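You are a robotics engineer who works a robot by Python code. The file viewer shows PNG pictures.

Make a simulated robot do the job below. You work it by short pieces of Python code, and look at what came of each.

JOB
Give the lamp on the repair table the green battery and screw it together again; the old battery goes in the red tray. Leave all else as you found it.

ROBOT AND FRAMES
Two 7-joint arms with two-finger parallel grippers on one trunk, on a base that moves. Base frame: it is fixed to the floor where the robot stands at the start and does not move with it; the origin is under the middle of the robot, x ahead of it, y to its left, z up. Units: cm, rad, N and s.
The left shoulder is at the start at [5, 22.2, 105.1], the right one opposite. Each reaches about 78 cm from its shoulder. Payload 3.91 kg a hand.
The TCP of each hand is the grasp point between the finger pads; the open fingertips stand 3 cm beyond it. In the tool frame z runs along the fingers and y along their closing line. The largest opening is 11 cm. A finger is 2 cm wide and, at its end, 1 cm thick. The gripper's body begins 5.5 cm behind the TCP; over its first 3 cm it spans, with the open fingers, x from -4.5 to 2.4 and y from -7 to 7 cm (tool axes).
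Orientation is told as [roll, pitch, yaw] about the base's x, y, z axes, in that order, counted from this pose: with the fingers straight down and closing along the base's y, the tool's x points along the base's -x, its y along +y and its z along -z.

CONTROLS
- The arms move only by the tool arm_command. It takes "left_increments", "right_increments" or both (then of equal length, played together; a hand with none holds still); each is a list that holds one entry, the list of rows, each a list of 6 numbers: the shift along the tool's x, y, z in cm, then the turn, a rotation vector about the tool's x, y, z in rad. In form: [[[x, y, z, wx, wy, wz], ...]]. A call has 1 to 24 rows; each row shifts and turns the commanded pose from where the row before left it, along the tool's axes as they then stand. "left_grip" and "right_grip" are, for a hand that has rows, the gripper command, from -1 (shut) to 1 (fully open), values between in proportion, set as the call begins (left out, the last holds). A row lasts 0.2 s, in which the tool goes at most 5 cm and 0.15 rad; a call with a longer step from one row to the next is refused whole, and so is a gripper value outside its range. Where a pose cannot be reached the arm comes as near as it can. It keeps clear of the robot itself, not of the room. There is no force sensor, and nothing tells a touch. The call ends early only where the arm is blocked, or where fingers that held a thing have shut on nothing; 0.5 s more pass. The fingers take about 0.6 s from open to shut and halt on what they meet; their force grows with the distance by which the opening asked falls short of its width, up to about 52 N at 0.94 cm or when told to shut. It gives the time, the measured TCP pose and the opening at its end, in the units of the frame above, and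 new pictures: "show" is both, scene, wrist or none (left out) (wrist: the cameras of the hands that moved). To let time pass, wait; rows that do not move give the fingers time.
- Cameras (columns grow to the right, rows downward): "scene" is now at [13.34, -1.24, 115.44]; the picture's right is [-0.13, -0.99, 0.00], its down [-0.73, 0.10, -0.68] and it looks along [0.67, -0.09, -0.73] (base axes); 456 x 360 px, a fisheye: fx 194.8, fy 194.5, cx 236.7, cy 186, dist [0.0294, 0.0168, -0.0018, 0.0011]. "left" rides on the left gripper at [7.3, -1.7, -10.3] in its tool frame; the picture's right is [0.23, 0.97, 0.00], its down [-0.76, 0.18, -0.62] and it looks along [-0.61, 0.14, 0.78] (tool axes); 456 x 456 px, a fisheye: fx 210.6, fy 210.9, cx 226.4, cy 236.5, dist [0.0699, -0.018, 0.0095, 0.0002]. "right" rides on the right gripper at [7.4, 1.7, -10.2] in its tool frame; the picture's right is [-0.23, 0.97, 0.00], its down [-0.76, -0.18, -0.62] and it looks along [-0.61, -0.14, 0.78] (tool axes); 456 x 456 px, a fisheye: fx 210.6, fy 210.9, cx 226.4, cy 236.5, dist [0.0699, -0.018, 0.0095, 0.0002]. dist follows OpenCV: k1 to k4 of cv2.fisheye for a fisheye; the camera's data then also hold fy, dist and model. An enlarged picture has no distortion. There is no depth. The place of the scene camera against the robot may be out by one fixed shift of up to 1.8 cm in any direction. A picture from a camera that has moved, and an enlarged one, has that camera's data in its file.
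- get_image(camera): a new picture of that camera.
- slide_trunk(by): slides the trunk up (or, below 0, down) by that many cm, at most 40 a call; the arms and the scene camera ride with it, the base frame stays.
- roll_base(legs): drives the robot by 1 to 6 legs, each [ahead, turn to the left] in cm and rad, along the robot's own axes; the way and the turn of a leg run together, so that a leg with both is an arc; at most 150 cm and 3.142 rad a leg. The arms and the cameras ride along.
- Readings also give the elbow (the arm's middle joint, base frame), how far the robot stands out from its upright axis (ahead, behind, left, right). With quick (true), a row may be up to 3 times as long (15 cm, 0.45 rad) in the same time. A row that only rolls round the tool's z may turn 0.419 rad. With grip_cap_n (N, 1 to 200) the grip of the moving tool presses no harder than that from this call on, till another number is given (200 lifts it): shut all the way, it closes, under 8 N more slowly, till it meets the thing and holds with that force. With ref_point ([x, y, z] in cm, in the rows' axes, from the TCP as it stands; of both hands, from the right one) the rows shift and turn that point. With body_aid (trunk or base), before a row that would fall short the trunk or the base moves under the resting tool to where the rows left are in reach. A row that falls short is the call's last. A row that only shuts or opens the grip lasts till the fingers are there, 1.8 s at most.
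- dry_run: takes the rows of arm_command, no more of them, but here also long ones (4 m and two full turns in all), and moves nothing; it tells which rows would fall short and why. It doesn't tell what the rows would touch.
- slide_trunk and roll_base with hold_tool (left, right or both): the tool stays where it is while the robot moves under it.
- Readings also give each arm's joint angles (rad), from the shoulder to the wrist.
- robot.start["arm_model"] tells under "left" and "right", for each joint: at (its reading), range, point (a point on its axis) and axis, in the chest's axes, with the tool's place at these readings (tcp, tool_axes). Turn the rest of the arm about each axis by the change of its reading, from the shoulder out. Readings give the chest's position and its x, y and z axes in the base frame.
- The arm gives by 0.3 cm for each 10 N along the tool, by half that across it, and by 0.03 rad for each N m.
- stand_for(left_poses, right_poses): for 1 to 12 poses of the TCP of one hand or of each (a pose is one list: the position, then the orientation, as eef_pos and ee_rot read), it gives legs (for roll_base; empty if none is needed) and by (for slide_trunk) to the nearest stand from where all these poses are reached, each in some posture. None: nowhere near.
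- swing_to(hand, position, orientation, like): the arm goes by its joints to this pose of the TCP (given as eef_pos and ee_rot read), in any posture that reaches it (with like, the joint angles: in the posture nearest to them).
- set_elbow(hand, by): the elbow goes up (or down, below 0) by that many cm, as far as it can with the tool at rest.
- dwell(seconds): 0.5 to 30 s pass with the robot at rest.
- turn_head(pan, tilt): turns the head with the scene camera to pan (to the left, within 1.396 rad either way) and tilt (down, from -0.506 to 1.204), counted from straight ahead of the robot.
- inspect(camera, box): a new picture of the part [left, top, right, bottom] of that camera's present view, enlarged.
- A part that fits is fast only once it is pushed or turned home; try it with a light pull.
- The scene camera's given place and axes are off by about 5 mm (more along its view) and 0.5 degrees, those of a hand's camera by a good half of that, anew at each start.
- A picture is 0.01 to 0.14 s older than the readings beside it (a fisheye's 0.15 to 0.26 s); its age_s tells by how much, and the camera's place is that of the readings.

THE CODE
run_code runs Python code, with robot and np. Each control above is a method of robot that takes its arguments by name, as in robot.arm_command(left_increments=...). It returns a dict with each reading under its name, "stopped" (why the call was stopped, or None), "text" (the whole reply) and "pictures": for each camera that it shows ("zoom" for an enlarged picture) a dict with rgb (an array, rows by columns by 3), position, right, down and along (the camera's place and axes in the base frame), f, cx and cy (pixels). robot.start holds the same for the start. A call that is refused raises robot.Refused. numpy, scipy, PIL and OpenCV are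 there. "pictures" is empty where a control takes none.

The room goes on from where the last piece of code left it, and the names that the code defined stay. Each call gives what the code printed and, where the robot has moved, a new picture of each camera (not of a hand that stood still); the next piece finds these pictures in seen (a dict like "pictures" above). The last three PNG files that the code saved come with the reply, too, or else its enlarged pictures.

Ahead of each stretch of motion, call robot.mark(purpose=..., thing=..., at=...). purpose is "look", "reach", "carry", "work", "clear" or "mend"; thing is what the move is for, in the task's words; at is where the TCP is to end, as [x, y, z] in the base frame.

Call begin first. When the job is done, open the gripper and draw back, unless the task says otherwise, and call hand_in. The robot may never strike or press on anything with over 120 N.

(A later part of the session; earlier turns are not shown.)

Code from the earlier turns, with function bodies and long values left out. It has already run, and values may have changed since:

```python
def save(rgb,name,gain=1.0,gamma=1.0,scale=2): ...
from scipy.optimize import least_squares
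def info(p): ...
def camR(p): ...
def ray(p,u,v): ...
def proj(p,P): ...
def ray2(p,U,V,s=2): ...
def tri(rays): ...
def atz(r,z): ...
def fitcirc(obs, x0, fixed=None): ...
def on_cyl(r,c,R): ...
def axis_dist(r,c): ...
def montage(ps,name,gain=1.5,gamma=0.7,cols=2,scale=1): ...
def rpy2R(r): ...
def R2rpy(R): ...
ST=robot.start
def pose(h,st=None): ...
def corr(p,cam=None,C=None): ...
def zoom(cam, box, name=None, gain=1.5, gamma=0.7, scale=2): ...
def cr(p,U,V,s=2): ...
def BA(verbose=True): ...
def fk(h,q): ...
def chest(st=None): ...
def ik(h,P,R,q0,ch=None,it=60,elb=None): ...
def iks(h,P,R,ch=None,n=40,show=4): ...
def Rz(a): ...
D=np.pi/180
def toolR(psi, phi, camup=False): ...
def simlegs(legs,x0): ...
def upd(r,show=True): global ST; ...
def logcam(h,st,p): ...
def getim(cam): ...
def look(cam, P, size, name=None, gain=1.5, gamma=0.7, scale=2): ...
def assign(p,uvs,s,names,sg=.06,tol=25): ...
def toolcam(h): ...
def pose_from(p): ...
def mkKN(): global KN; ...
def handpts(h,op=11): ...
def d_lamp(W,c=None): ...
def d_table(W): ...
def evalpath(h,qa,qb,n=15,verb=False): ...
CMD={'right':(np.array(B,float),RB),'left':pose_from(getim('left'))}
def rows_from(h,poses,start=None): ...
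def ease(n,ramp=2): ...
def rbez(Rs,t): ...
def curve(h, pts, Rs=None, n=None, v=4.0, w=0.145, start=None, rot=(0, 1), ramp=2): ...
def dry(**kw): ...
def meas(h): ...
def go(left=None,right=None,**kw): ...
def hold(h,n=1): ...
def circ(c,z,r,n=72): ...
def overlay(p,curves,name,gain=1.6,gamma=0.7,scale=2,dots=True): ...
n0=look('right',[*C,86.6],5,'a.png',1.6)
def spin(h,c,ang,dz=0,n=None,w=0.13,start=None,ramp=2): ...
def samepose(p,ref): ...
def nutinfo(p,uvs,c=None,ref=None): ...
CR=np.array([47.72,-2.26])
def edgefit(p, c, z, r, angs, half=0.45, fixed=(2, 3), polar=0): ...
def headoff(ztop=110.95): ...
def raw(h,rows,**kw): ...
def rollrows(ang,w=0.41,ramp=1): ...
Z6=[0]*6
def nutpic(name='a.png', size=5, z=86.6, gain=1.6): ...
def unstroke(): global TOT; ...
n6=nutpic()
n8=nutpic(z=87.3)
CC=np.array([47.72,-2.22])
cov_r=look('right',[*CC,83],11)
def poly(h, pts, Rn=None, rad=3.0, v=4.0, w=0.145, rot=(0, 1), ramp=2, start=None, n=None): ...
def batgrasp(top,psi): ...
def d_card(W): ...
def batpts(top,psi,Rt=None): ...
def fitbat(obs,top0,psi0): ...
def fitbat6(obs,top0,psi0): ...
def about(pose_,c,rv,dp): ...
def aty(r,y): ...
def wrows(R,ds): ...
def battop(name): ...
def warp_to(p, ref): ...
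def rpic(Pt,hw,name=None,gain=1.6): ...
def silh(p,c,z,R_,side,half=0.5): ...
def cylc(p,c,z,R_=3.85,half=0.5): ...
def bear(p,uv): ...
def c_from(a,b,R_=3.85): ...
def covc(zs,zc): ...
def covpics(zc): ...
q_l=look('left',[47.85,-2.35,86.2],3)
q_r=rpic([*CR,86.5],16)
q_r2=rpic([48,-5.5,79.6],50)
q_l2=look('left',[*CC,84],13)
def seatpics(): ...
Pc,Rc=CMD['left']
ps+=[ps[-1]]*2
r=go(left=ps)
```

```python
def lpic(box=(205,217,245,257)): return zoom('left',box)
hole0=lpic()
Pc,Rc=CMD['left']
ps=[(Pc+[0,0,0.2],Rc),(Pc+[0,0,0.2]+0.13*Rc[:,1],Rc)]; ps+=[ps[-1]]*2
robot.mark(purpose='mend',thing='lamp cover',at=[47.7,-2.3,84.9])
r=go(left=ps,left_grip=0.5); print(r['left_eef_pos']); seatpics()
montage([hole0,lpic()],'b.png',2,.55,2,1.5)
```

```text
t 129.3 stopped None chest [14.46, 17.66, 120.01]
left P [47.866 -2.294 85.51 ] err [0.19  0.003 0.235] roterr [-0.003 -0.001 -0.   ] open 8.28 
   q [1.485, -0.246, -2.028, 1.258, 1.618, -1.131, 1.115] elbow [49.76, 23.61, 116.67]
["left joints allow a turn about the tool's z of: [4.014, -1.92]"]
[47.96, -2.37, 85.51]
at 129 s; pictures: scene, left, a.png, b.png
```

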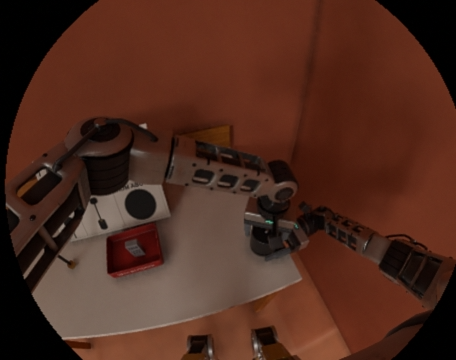

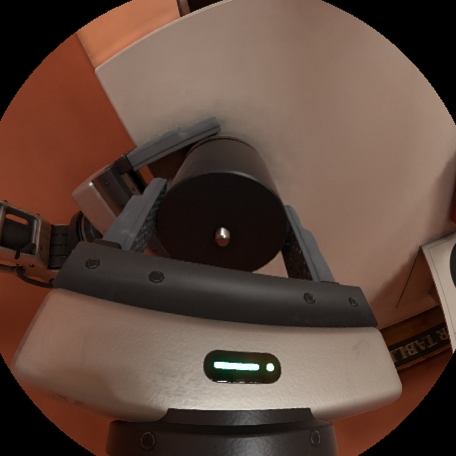

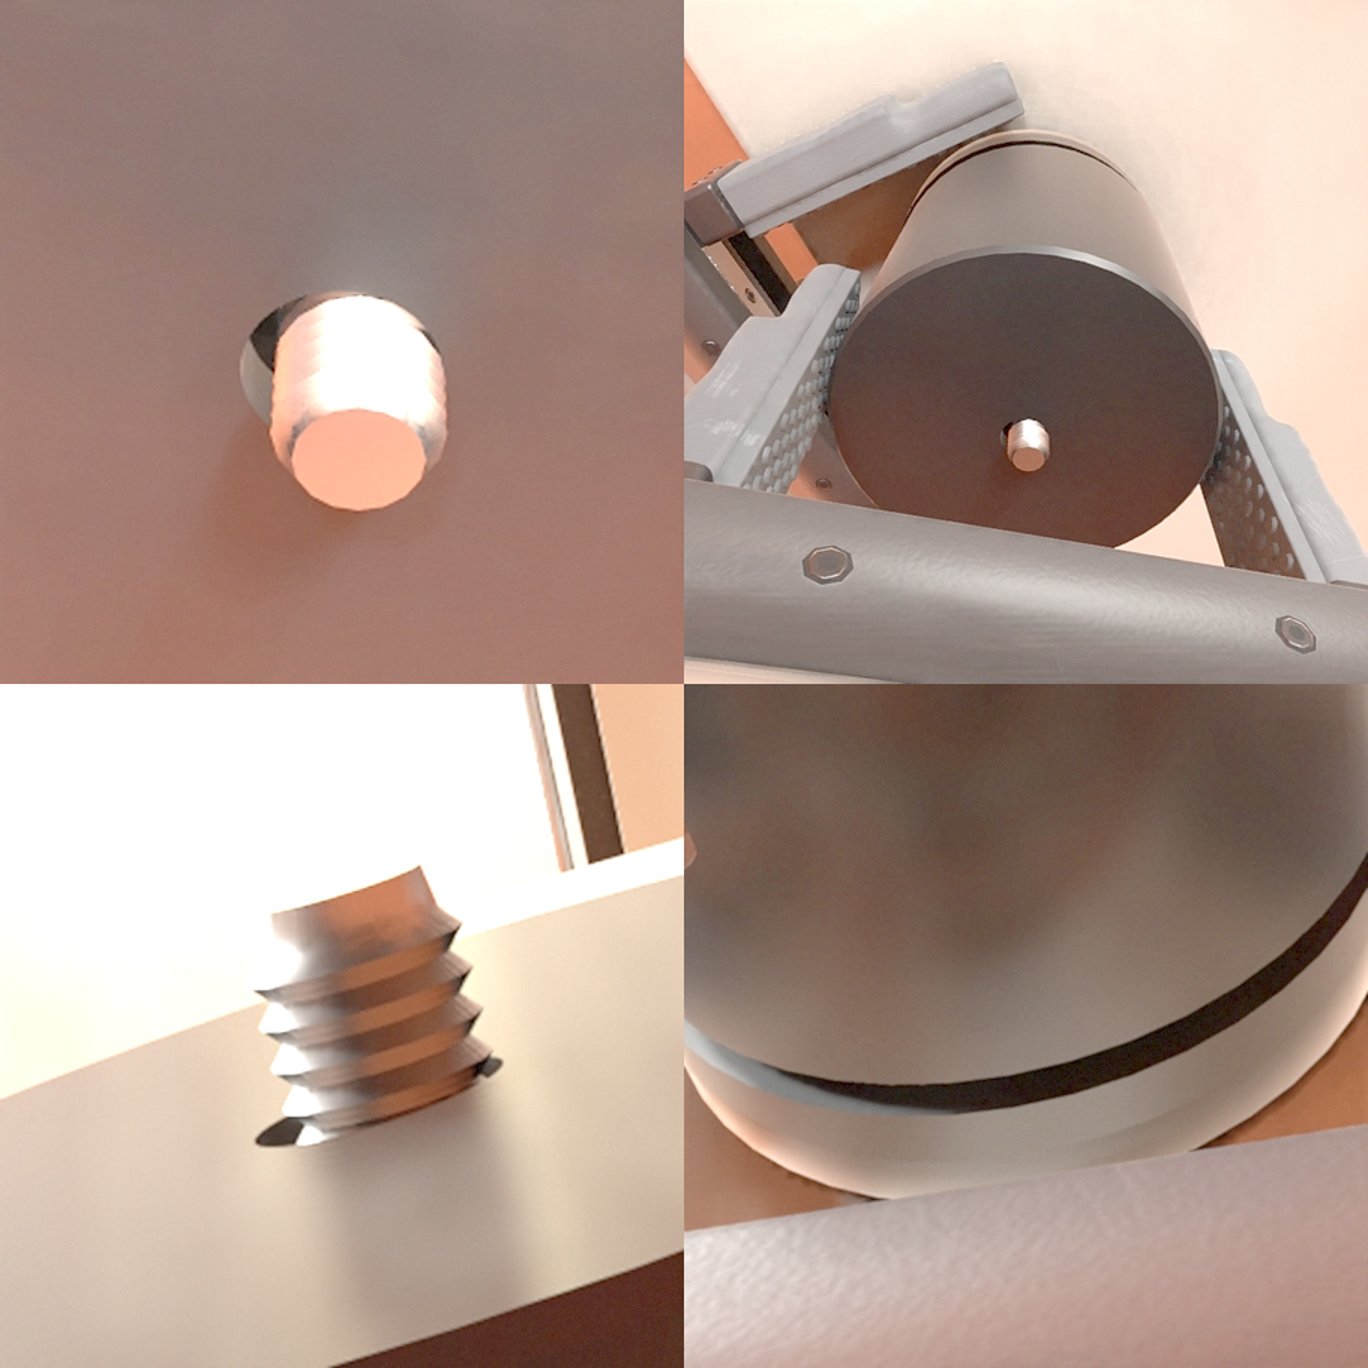

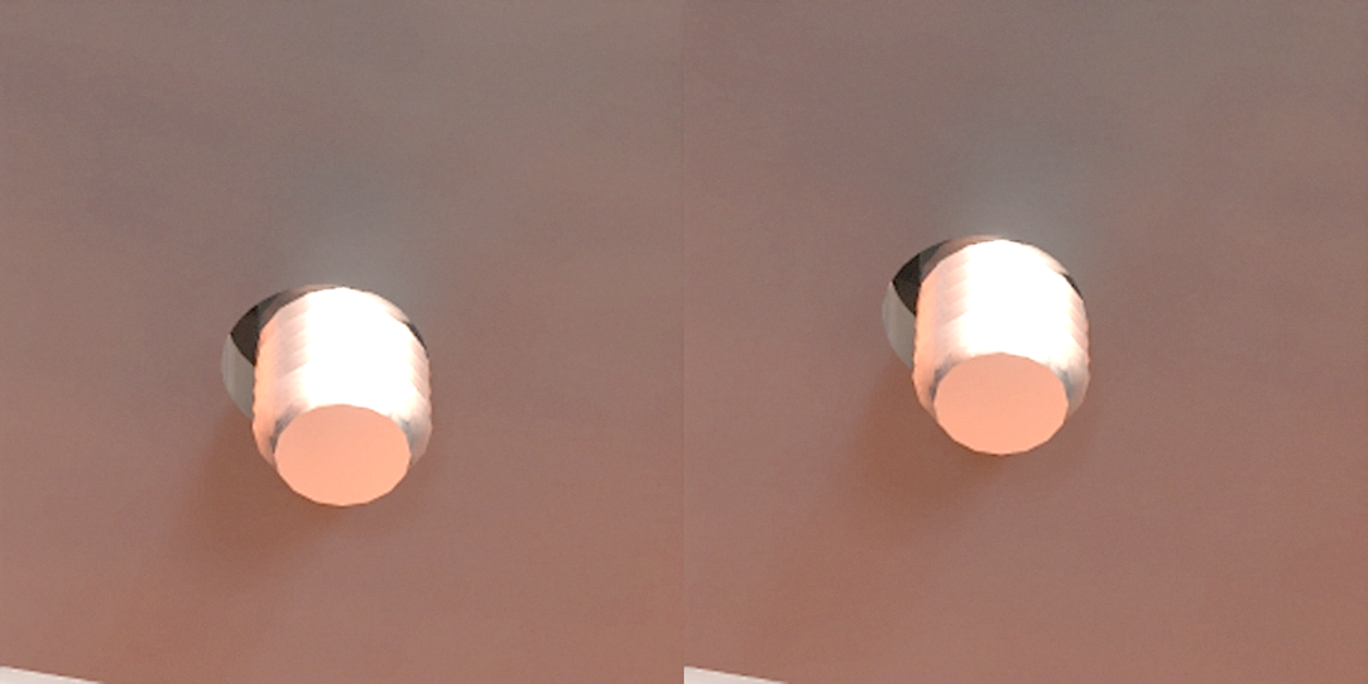

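```python
r=go(left=hold('left',4),left_grip=-1,grip_cap_n=6); print(r['left_eef_pos']); seatpics()
```

```text
t 130.7 stopped None chest [14.47, 17.66, 120.01]
left P [47.94  -2.262 85.463] err [0.264 0.035 0.188] roterr [-0.002 -0.001 -0.001] open 7.69 
   q [1.484, -0.246, -2.028, 1.257, 1.616, -1.131, 1.114] elbow [49.76, 23.61, 116.67]
["left joints allow a turn about the tool's z of: [4.014, -1.92]"]
[47.87, -2.27, 85.5]
at 131 s; pictures: scene, left, a.png
```

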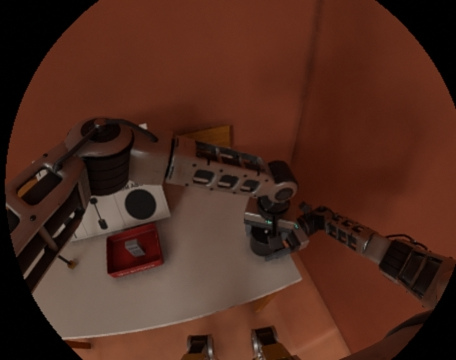

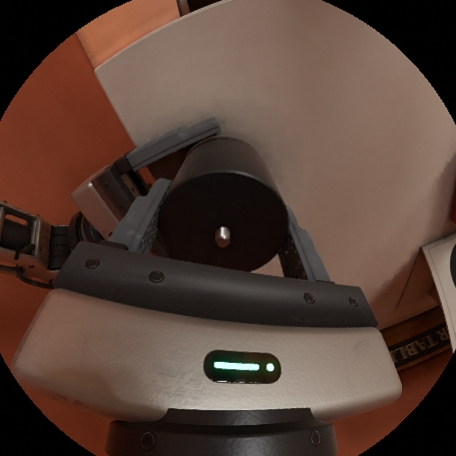

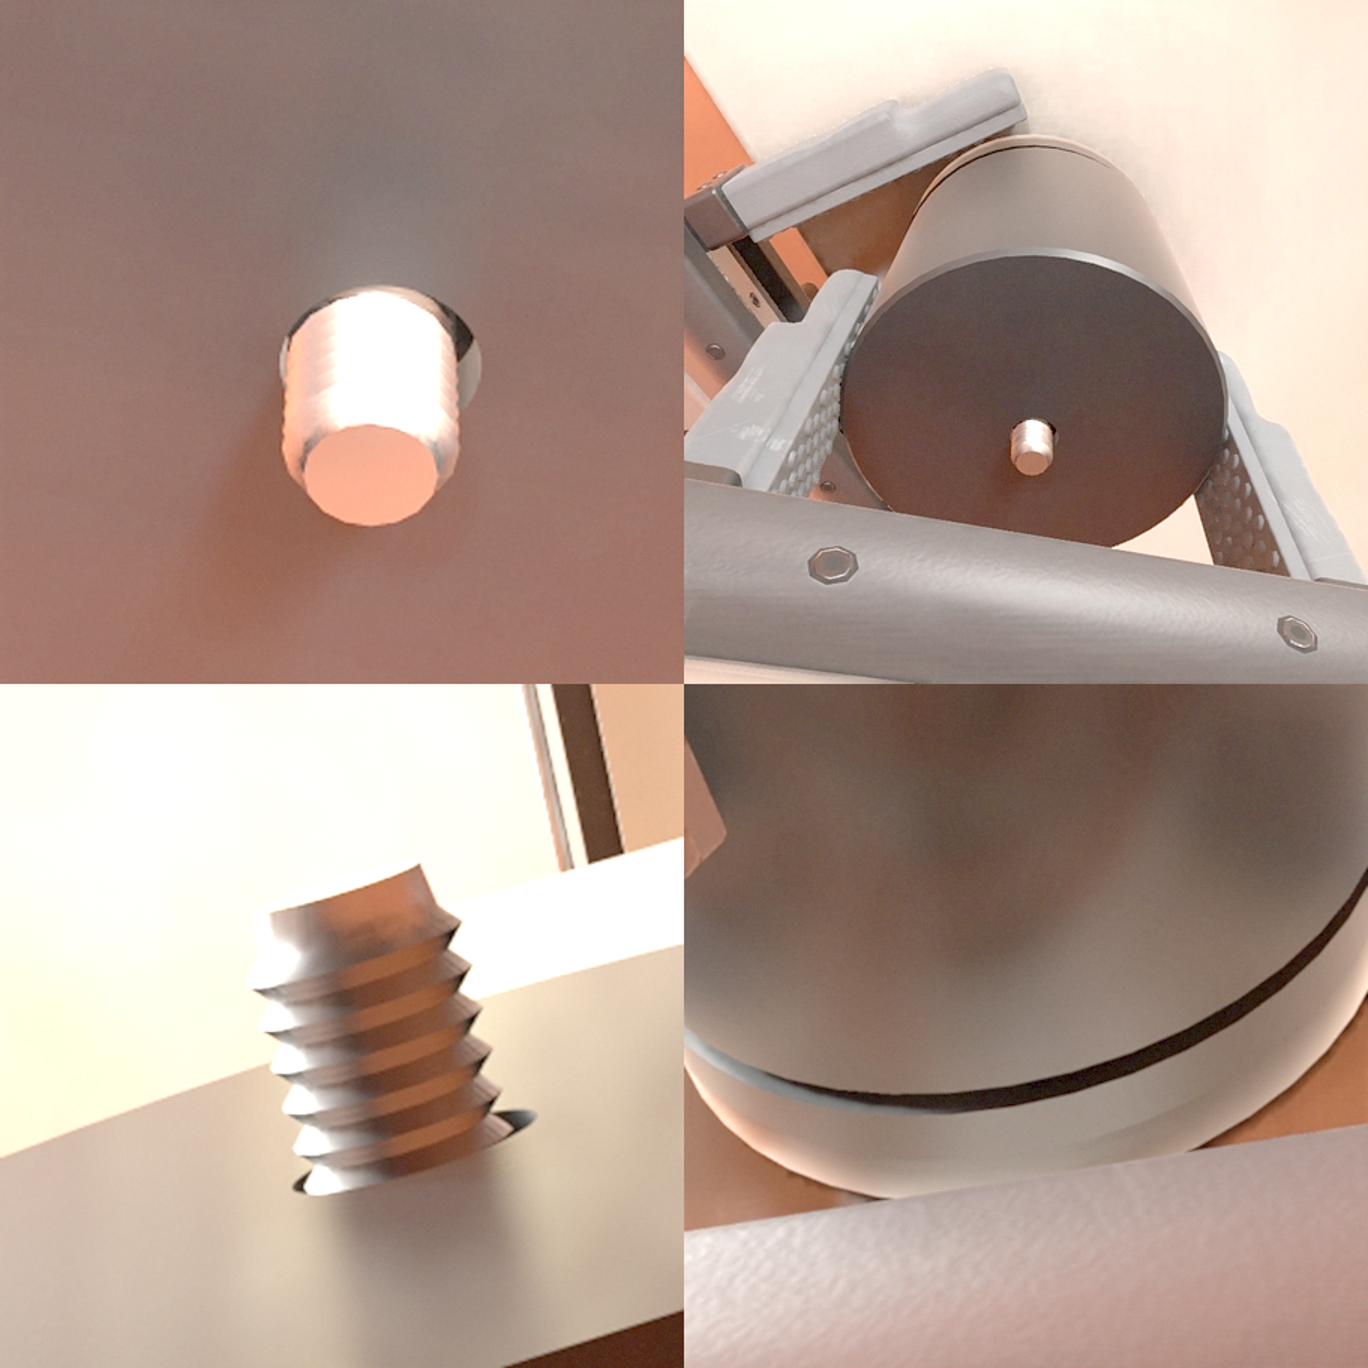

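```python
Pc,Rc=CMD['left']
ps=[(Pc+[0,0,-dz]-0.03*Rc[:,1],Rc) for dz in (0.2,0.45,0.7)]; ps+=[ps[-1]]*2
robot.mark(purpose='work',thing='lamp cover',at=[47.8,-2.3,85.3])
r=go(left=ps,grip_cap_n=30); print(r['left_eef_pos']); seatpics()
m_r=look('right',[*CC,83],11); montage([warp_to(cov_r,m_r),m_r],'b.png',1.8,.6,2,1.5)
```

```text
t 131.8 stopped None chest [14.41, 17.7, 120.02]
left P [47.811 -2.302 85.234] err [0.152 0.02  0.659] roterr [-0.008 -0.    -0.001] open 7.68 
   q [1.475, -0.248, -2.028, 1.25, 1.611, -1.127, 1.112] elbow [49.71, 23.82, 116.47]
["left joints allow a turn about the tool's z of: [4.014, -1.92]"]
[47.84, -2.34, 85.26]
at 132 s; pictures: scene, a.png, b.png
```

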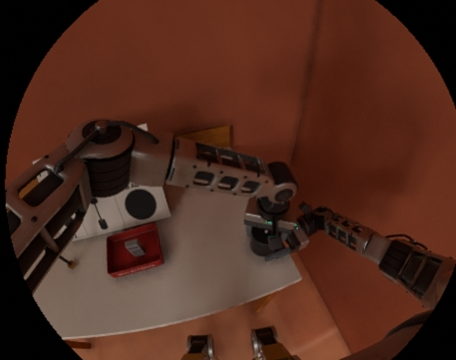

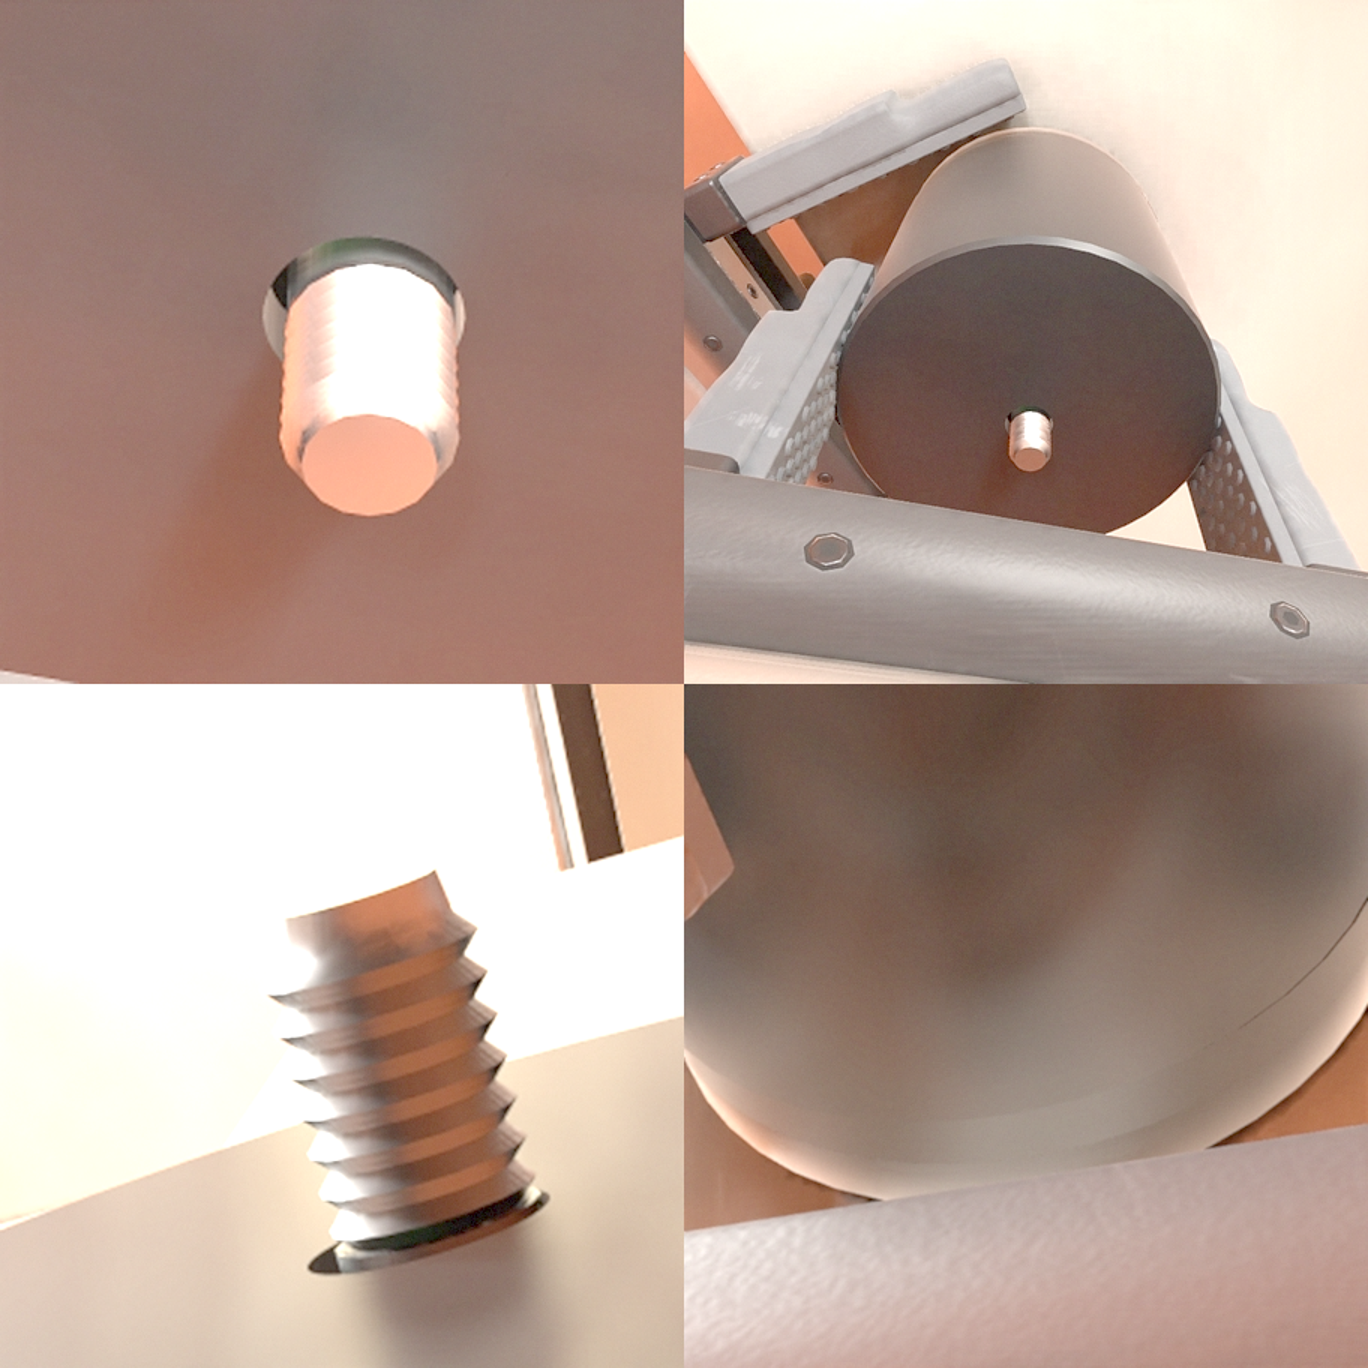

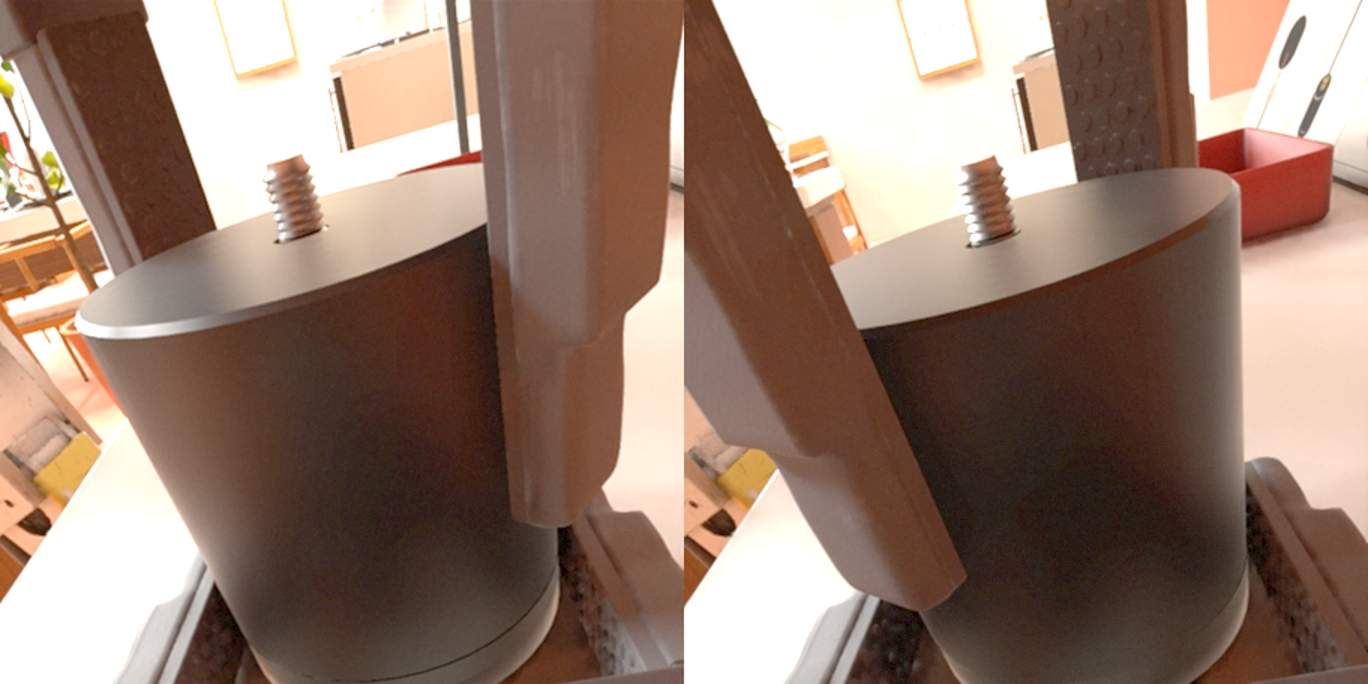

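```python
Pc,Rc=CMD['left']; P1=Pc+[0,0,0.5]
PST=np.array([57.0,58.97])
ps=[(P1,Rc)]+curve('left',[P1+[0,0,17],[49,2,110],[54,35,111],[*PST,112],[*PST,106.6]],toolR(68*D,0),v=4.7,rot=(0.12,0.92),start=(P1,Rc))
print(len(ps),np.array([p_[0] for p_ in ps])); d=dry(left=ps)
if 'every row' in d['text']:
    robot.mark(purpose='reach',thing='lamp stem with head',at=[57,59,102.3])
    ps+=[ps[-1]]
    r=go(left=ps,right=hold('right',len(ps)),left_grip=0.8,right_grip=-1,grip_cap_n=40)
    s_l=look('left',[*PST,102.8],13); overlay(s_l,[circ(PST,102.75,3.95),circ(PST,79.2,1.41)],'a.png')
    ns=nutpic('b.png')
```

```text
20 [[ 47.659  -2.322  85.075]
 [ 47.663  -2.306  86.583]
 [ 47.706  -2.143  89.593]
 [ 47.886  -1.334  94.033]
 [ 48.253   0.526  98.123]
 [ 48.796   3.508 101.459]
 [ 49.435   7.228 103.937]
 [ 50.109  11.317 105.743]
 [ 50.79   15.583 107.081]
 [ 51.468  19.94  108.087]
 [ 52.139  24.349 108.847]
 [ 52.802  28.788 109.412]
 [ 53.456  33.246 109.814]
 [ 54.1    37.716 110.068]
 [ 54.735  42.194 110.173]
 [ 55.358  46.674 110.108]
 [ 55.969  51.146 109.81 ]
 [ 56.559  55.566 109.078]
 [ 56.914  58.29  107.885]
 [ 57.     58.97  106.6  ]]
every row is in reach
t 136.5 stopped None chest [14.46, 17.66, 119.98]
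left P [ 56.72   58.965 106.808] err [-0.28  -0.005  0.208] roterr [-0.002 -0.003  0.004] open 9.88 
   q [2.218, 1.66, -1.983, 1.819, 1.578, -1.806, 1.573] elbow [30.07, 67.51, 119.31]
right P [47.738 -3.772 79.403] err [-0.082  0.088  0.003] roterr [ 0.001 -0.005 -0.002] open 7.67 
   q [0.456, 0.569, -0.887, 0.937, -0.759, 1.492, -2.128] elbow [24.04, -21.94, 97.27]
["left joints allow a turn about the tool's z of: [4.538, -1.396]", "right joints allow a turn about the tool's z of: [5.585, -0.873]"]
at 136 s; pictures: scene, right, left, a.png, b.png
```

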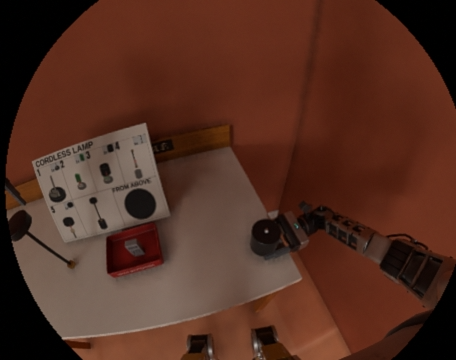

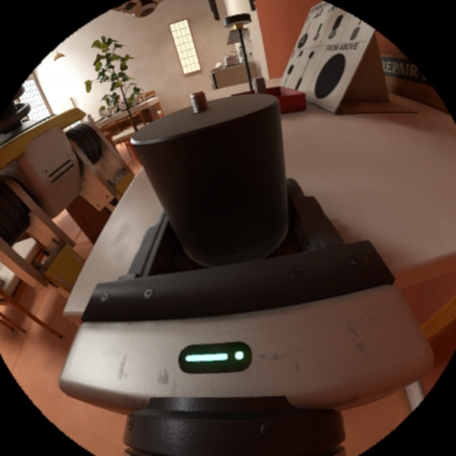

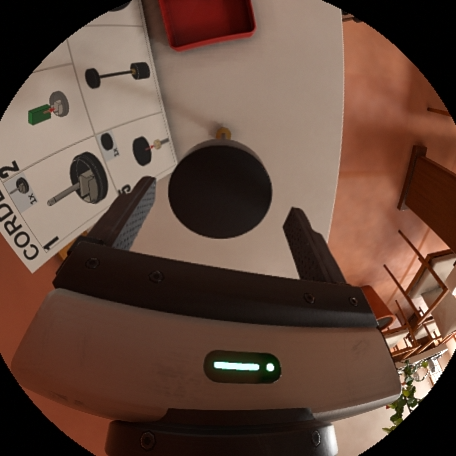

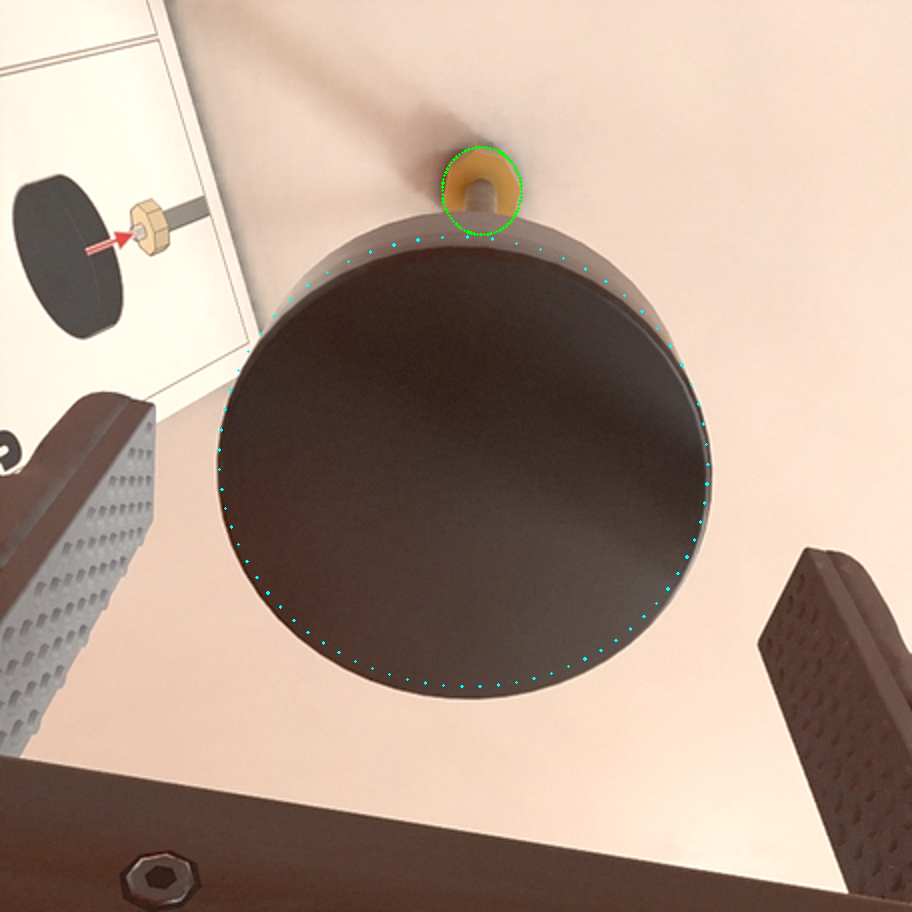

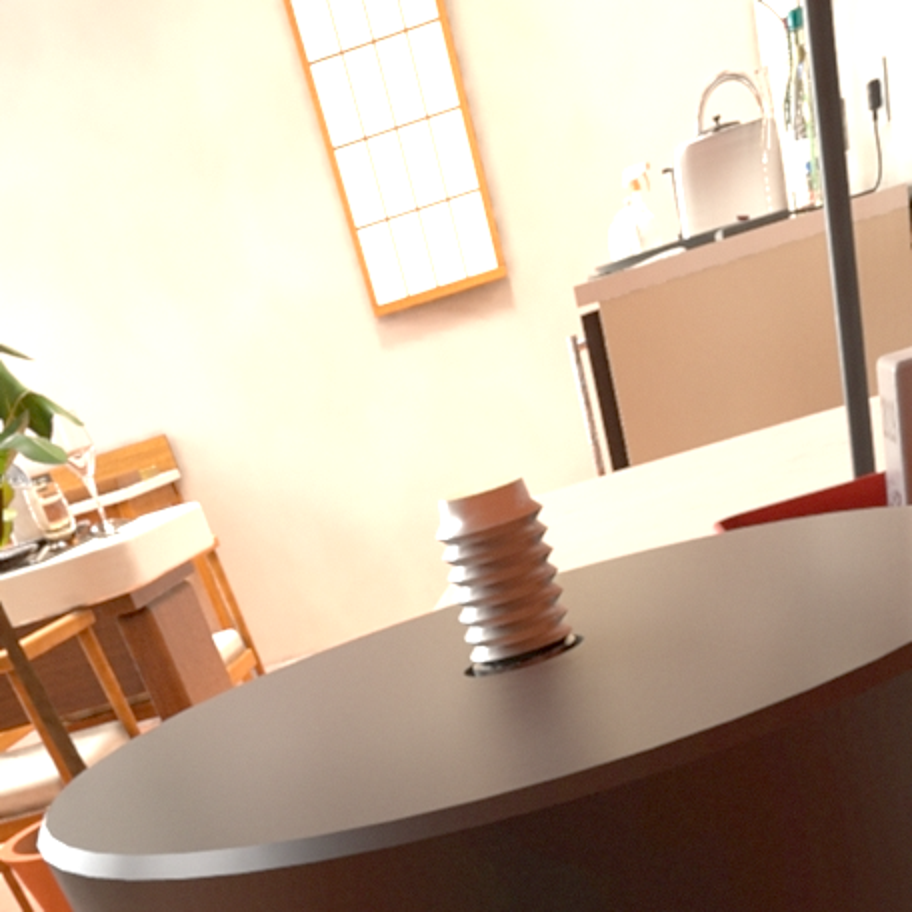

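```python
hl=[(217,465),(248,355),(340,275),(470,244),(590,272),(678,360),(712,475),(678,590),(585,672),(468,699),(340,668),(250,580)]
x,e=fitcirc([cr(s_l,*q) for q in hl],[*PST,102.75,3.95],fixed=[3]); print(x,e)
x2,e=fitcirc([cr(s_l,*q) for q in hl],[*PST,102.8,3.95],fixed=[2]); print(x2,e)
P,R=meas('left'); CMD['left']=(P,R)
ps=curve('left',[[(x[0]+x2[0])/2,(x[1]+x2[1])/2,102.35]],toolR(68*D,0),n=3,ramp=1)
r=go(left=ps+[ps[-1]]*2,left_grip=0.66)
def headpic(): return zoom('left',[140,115,310,285])
s_l=headpic(); P,R=meas('left')
def tcirc(P,R,z,r): return P+circ([0,0],z,r)@R.T
overlay(s_l,[tcirc(P,R,-0.45,3.95),tcirc(P,R,23.15,1.41)],'a.png')
```

```text
[ 56.978  58.983 103.101   3.95 ] 0.06107978740617259
[ 57.011  59.136 102.8     4.035] 0.06254354505803761
t 137.7 stopped None chest [14.46, 17.65, 119.98]
left P [ 56.983  59.107 102.075] err [-0.011  0.048 -0.275] roterr [-0.003 -0.004  0.003] open 9.17 
   q [2.126, 1.672, -2.042, 1.82, 1.541, -1.658, 1.562] elbow [29.85, 67.84, 118.72]
["left joints allow a turn about the tool's z of: [4.538, -1.396]"]
at 138 s; pictures: scene, left, a.png
```

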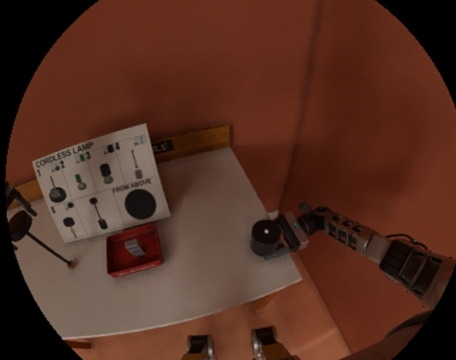

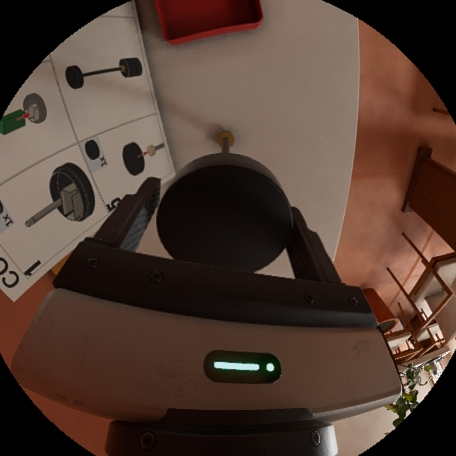

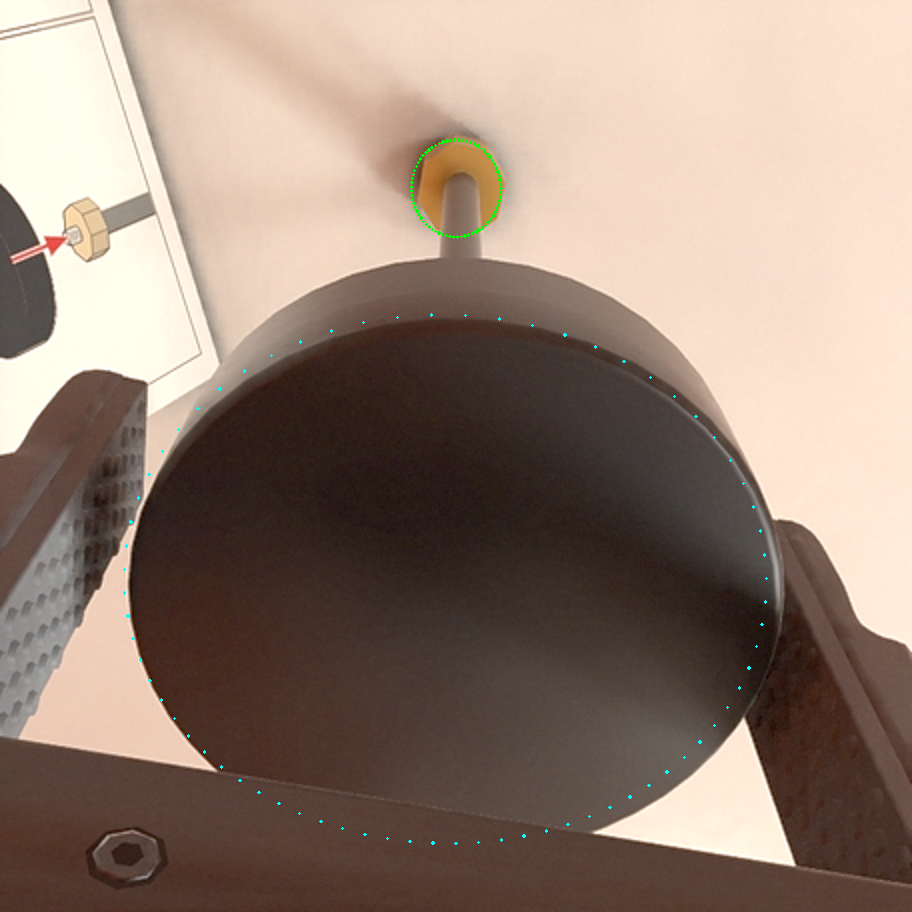

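```python
P,R=meas('left'); P=(P+np.array(ST['left_eef_pos']))/2; CMD['left']=(P,R); print(P)
P1=P+0.07*R[:,1]; ZPICK=P[2]
ps=[(P1,R)]*3+curve('left',[P1+[0,0,14],[53,35,114.5],[47.65,-2.25,116],[47.65,-2.25,ZPICK+10.1]],toolR(68*D,0),v=4.5,start=(P1,R))
print(len(ps),np.array([p_[0] for p_ in ps])); d=dry(left=ps)
if 'every row' in d['text']:
    robot.mark(purpose='carry',thing='lamp stem with head',at=[47.65,-2.25,110.6])
    r=go(left=ps+[ps[-1]]*2,left_grip=-1,grip_cap_n=25)
    u_r=nutpic('a.png',z=87.3); u_s=look('scene',[*CR,87.5],7,'b.png',1.8); u_l=look('left',[*CR,88],9,'c.png',1.6)
```

```text
[ 57.076  59.154 102.102]
21 [[ 57.012  59.18  102.102]
 [ 57.012  59.18  102.102]
 [ 57.012  59.18  102.102]
 [ 56.995  59.08  103.515]
 [ 56.849  58.187 106.184]
 [ 56.382  55.301 109.219]
 [ 55.783  51.547 111.102]
 [ 55.148  47.521 112.306]
 [ 54.503  43.398 113.119]
 [ 53.858  39.234 113.686]
 [ 53.214  35.05  114.085]
 [ 52.573  30.856 114.36 ]
 [ 51.935  26.655 114.54 ]
 [ 51.3    22.452 114.639]
 [ 50.669  18.247 114.665]
 [ 50.041  14.042 114.617]
 [ 49.418   9.837 114.485]
 [ 48.799   5.638 114.235]
 [ 48.187   1.457 113.766]
 [ 47.792  -1.265 113.104]
 [ 47.65   -2.25  112.202]]
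every row is in reach
t 142.8 stopped None chest [14.47, 17.66, 119.99]
left P [ 47.551  -2.369 112.188] err [-0.099 -0.119 -0.014] roterr [ 0.006  0.005 -0.003] open 7.96 
   q [2.103, -0.178, -1.792, 1.325, 2.168, -1.429, 2.793] elbow [46.94, 26.32, 134.34]
["left joints allow a turn about the tool's z of: [5.934, -0.524]"]
at 143 s; pictures: scene, left, a.png, b.png, c.png
```

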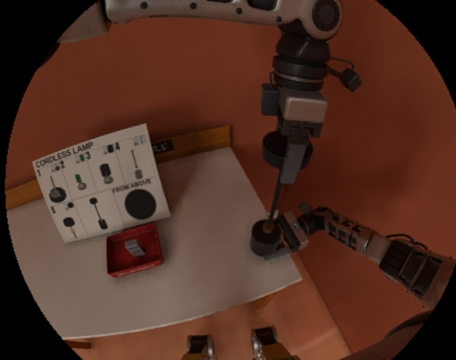

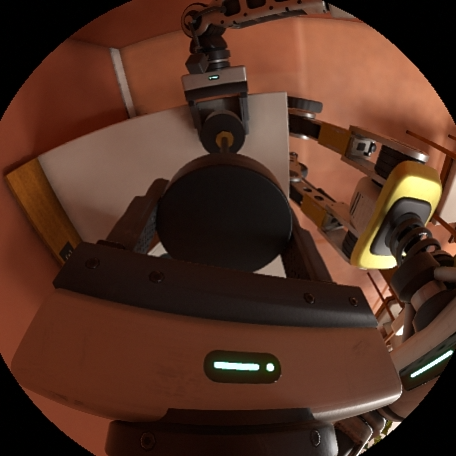

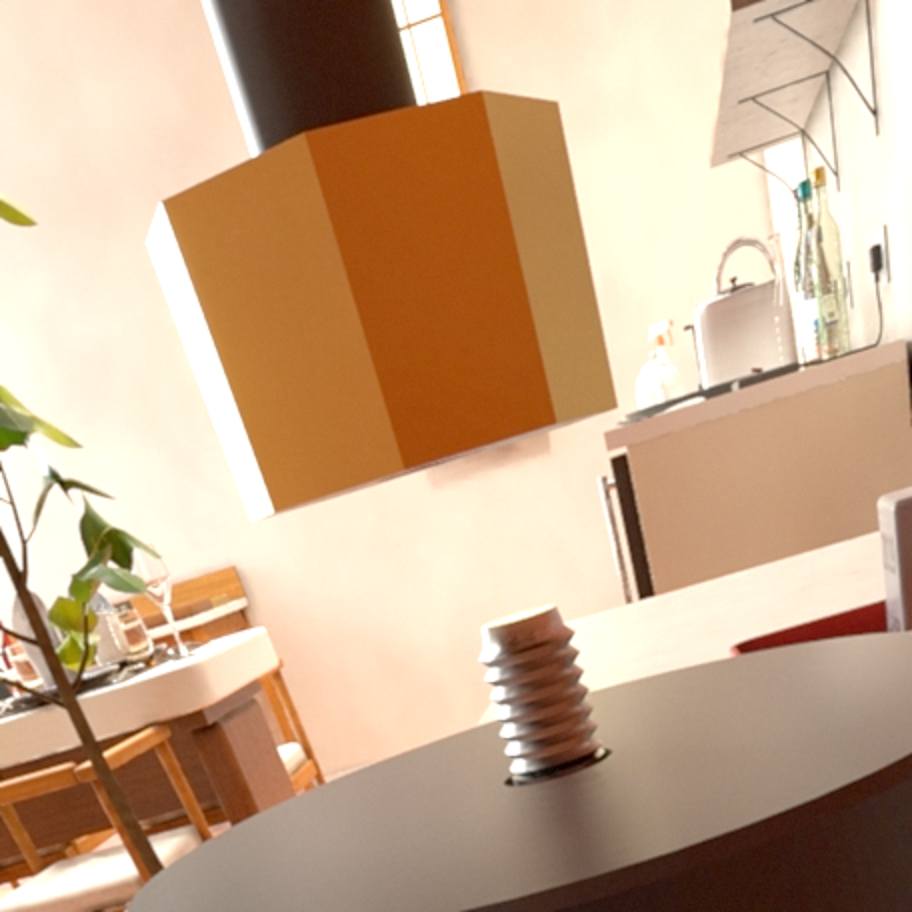

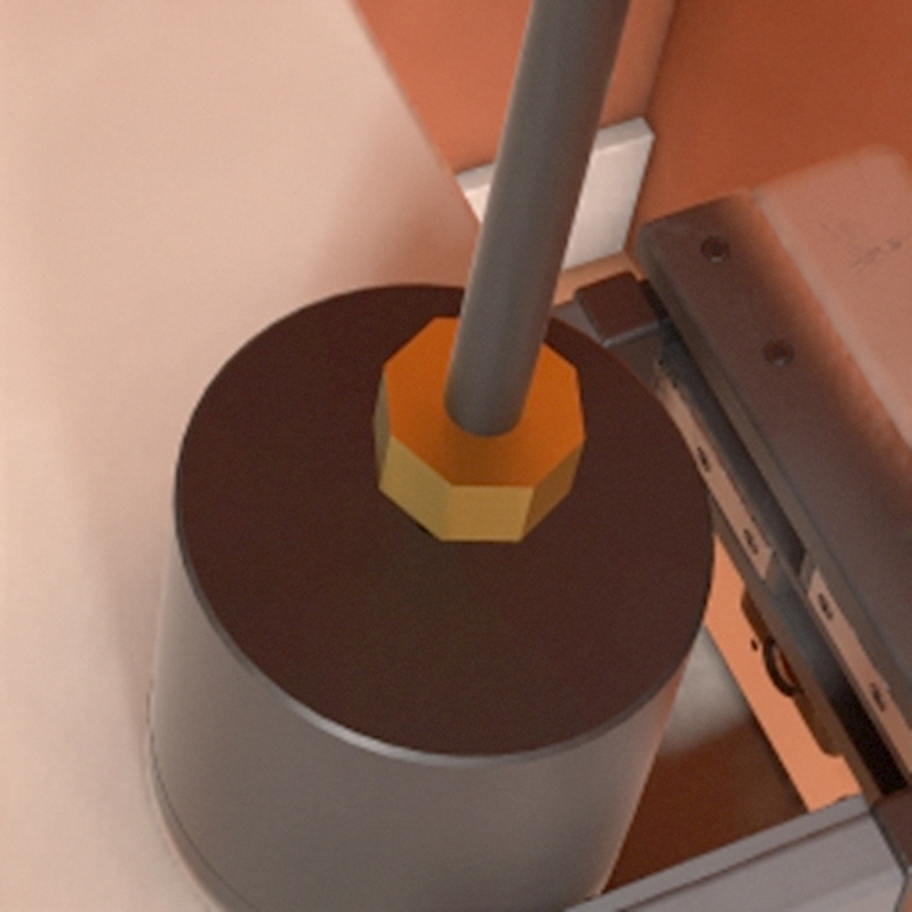

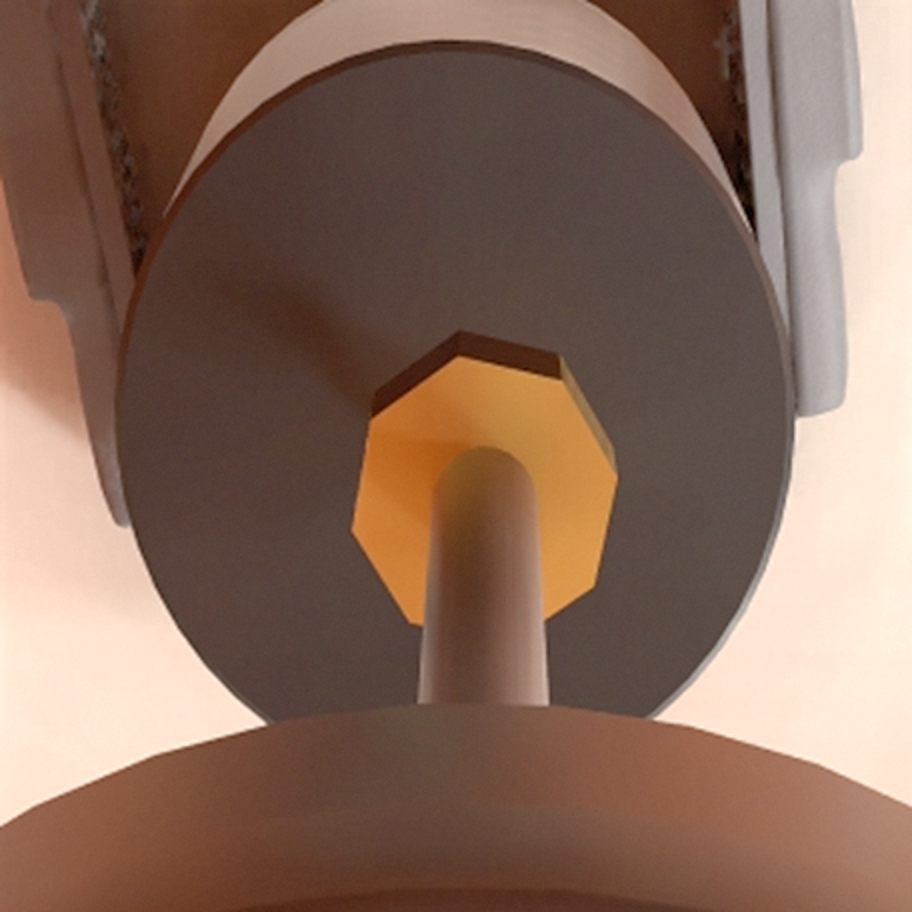

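```python
def fitnut_r(p,top,bot,ang0):
    # top/bot: dict k->uv, corner k at angle ang0+45k (deg)
    p=samepose(p,n0)
    def f(v):
        r=[]
        for dct,dz in ((top,1.39),(bot,0)):
            for k,uv in dct.items():
                a=(v[3]+45*k)*D; X=np.array([v[0]+1.407*np.cos(a),v[1]+1.407*np.sin(a),v[2]+dz]); o,d=cr(p,*uv); e=X-o; r.append(e-(e@d)*d)
        return np.concatenate(r)
    s_=least_squares(f,[*CR,87,ang0]); return s_.x,round(np.abs(s_.fun).max(),3)
print('ref n6',fitnut_r(n6,{-1:(271,397),0:(408,354),1:(577,303),2:(647,281)},{-1:(358,658),0:(485,631),1:(633,582),2:(693,541)},-90))
print('now',fitnut_r(u_r,{-2:(146,238),-1:(163,200),0:(304,132),1:(482,91),2:(558,101)},{-2:(253,519),-1:(275,513),0:(405,470),1:(555,421),2:(617,407)},-90))
print('stud ref',axis_dist(cr(samepose(n8,n0),557,760),CR),'now',axis_dist(cr(samepose(u_r,n0),558,767),CR))
print('L nut',fitcirc([cr(u_l,*q) for q in [(370,418),(459,356),(559,380),(618,478),(594,587),(351,529)]],[*CR,89.1,1.4],fixed=[2]),
 'cov',fitcirc([cr(u_l,*q) for q in [(115,430),(150,240),(270,92),(440,40),(600,75),(730,200),(795,420),(760,590),(690,685),(200,655),(140,550)]],[*CR,85.8,3.85],fixed=[2]))
print('S nut',fitcirc([cr(u_s,*q) for q in [(435,318),(384,364),(390,434),(451,486),(534,487),(585,438),(577,368)]],[*CR,89.1,1.4],fixed=[2]),
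 'cov',fitcirc([cr(u_s,*q) for q in [(175,495),(215,375),(310,303),(410,283),(620,360),(690,450),(716,550),(670,675),(570,745),(470,759),(340,730),(225,640)]],[*CR,85.8,3.85],fixed=[2]))
P,R=meas('left'); print(P,R[:,2])
```

```text
ref n6 (array([ 47.735,  -2.212,  86.287, -91.561]), np.float64(0.017))
now (array([ 47.411,  -2.268,  87.884, -88.441]), np.float64(0.039))
stud ref (-0.016, 85.94) now (-0.009, 85.89)
L nut (array([47.451, -2.251, 89.1  ,  1.42 ]), np.float64(0.009057464866195852)) cov (array([47.774, -2.259, 85.8  ,  3.854]), np.float64(0.04009326412907388))
S nut (array([47.453, -2.448, 89.1  ,  1.415]), np.float64(0.009216279818084372)) cov (array([47.697, -2.365, 85.8  ,  3.81 ]), np.float64(0.04457979638892606))
[ 47.551  -2.369 112.188] [-0.005  0.006 -1.   ]
at 143 s; pictures: none, as the robot has not moved
```

```python
r=raw('left',wrows(R,[[0.2,0.03,-0.35],[0.1,0.01,-0.35]])+[Z6,Z6])
u_r=nutpic('a.png',z=87.3); u_l=look('left',[*CR,88],9,'c.png',1.6)
```

```text
t 143.7 stopped None chest [14.47, 17.65, 119.99]
left P [ 47.878  -2.331 111.463] [47.88, -2.43, 111.43] toolz [-0.006  0.006 -1.   ] yaw 67.9 open 7.96 
   q [2.087, -0.175, -1.803, 1.332, 2.155, -1.415, 2.791] elbow [47.47, 26.48, 134.09]
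["left joints allow a turn about the tool's z of: [5.934, -0.524]"]
at 144 s; pictures: scene, left, a.png, c.png
```

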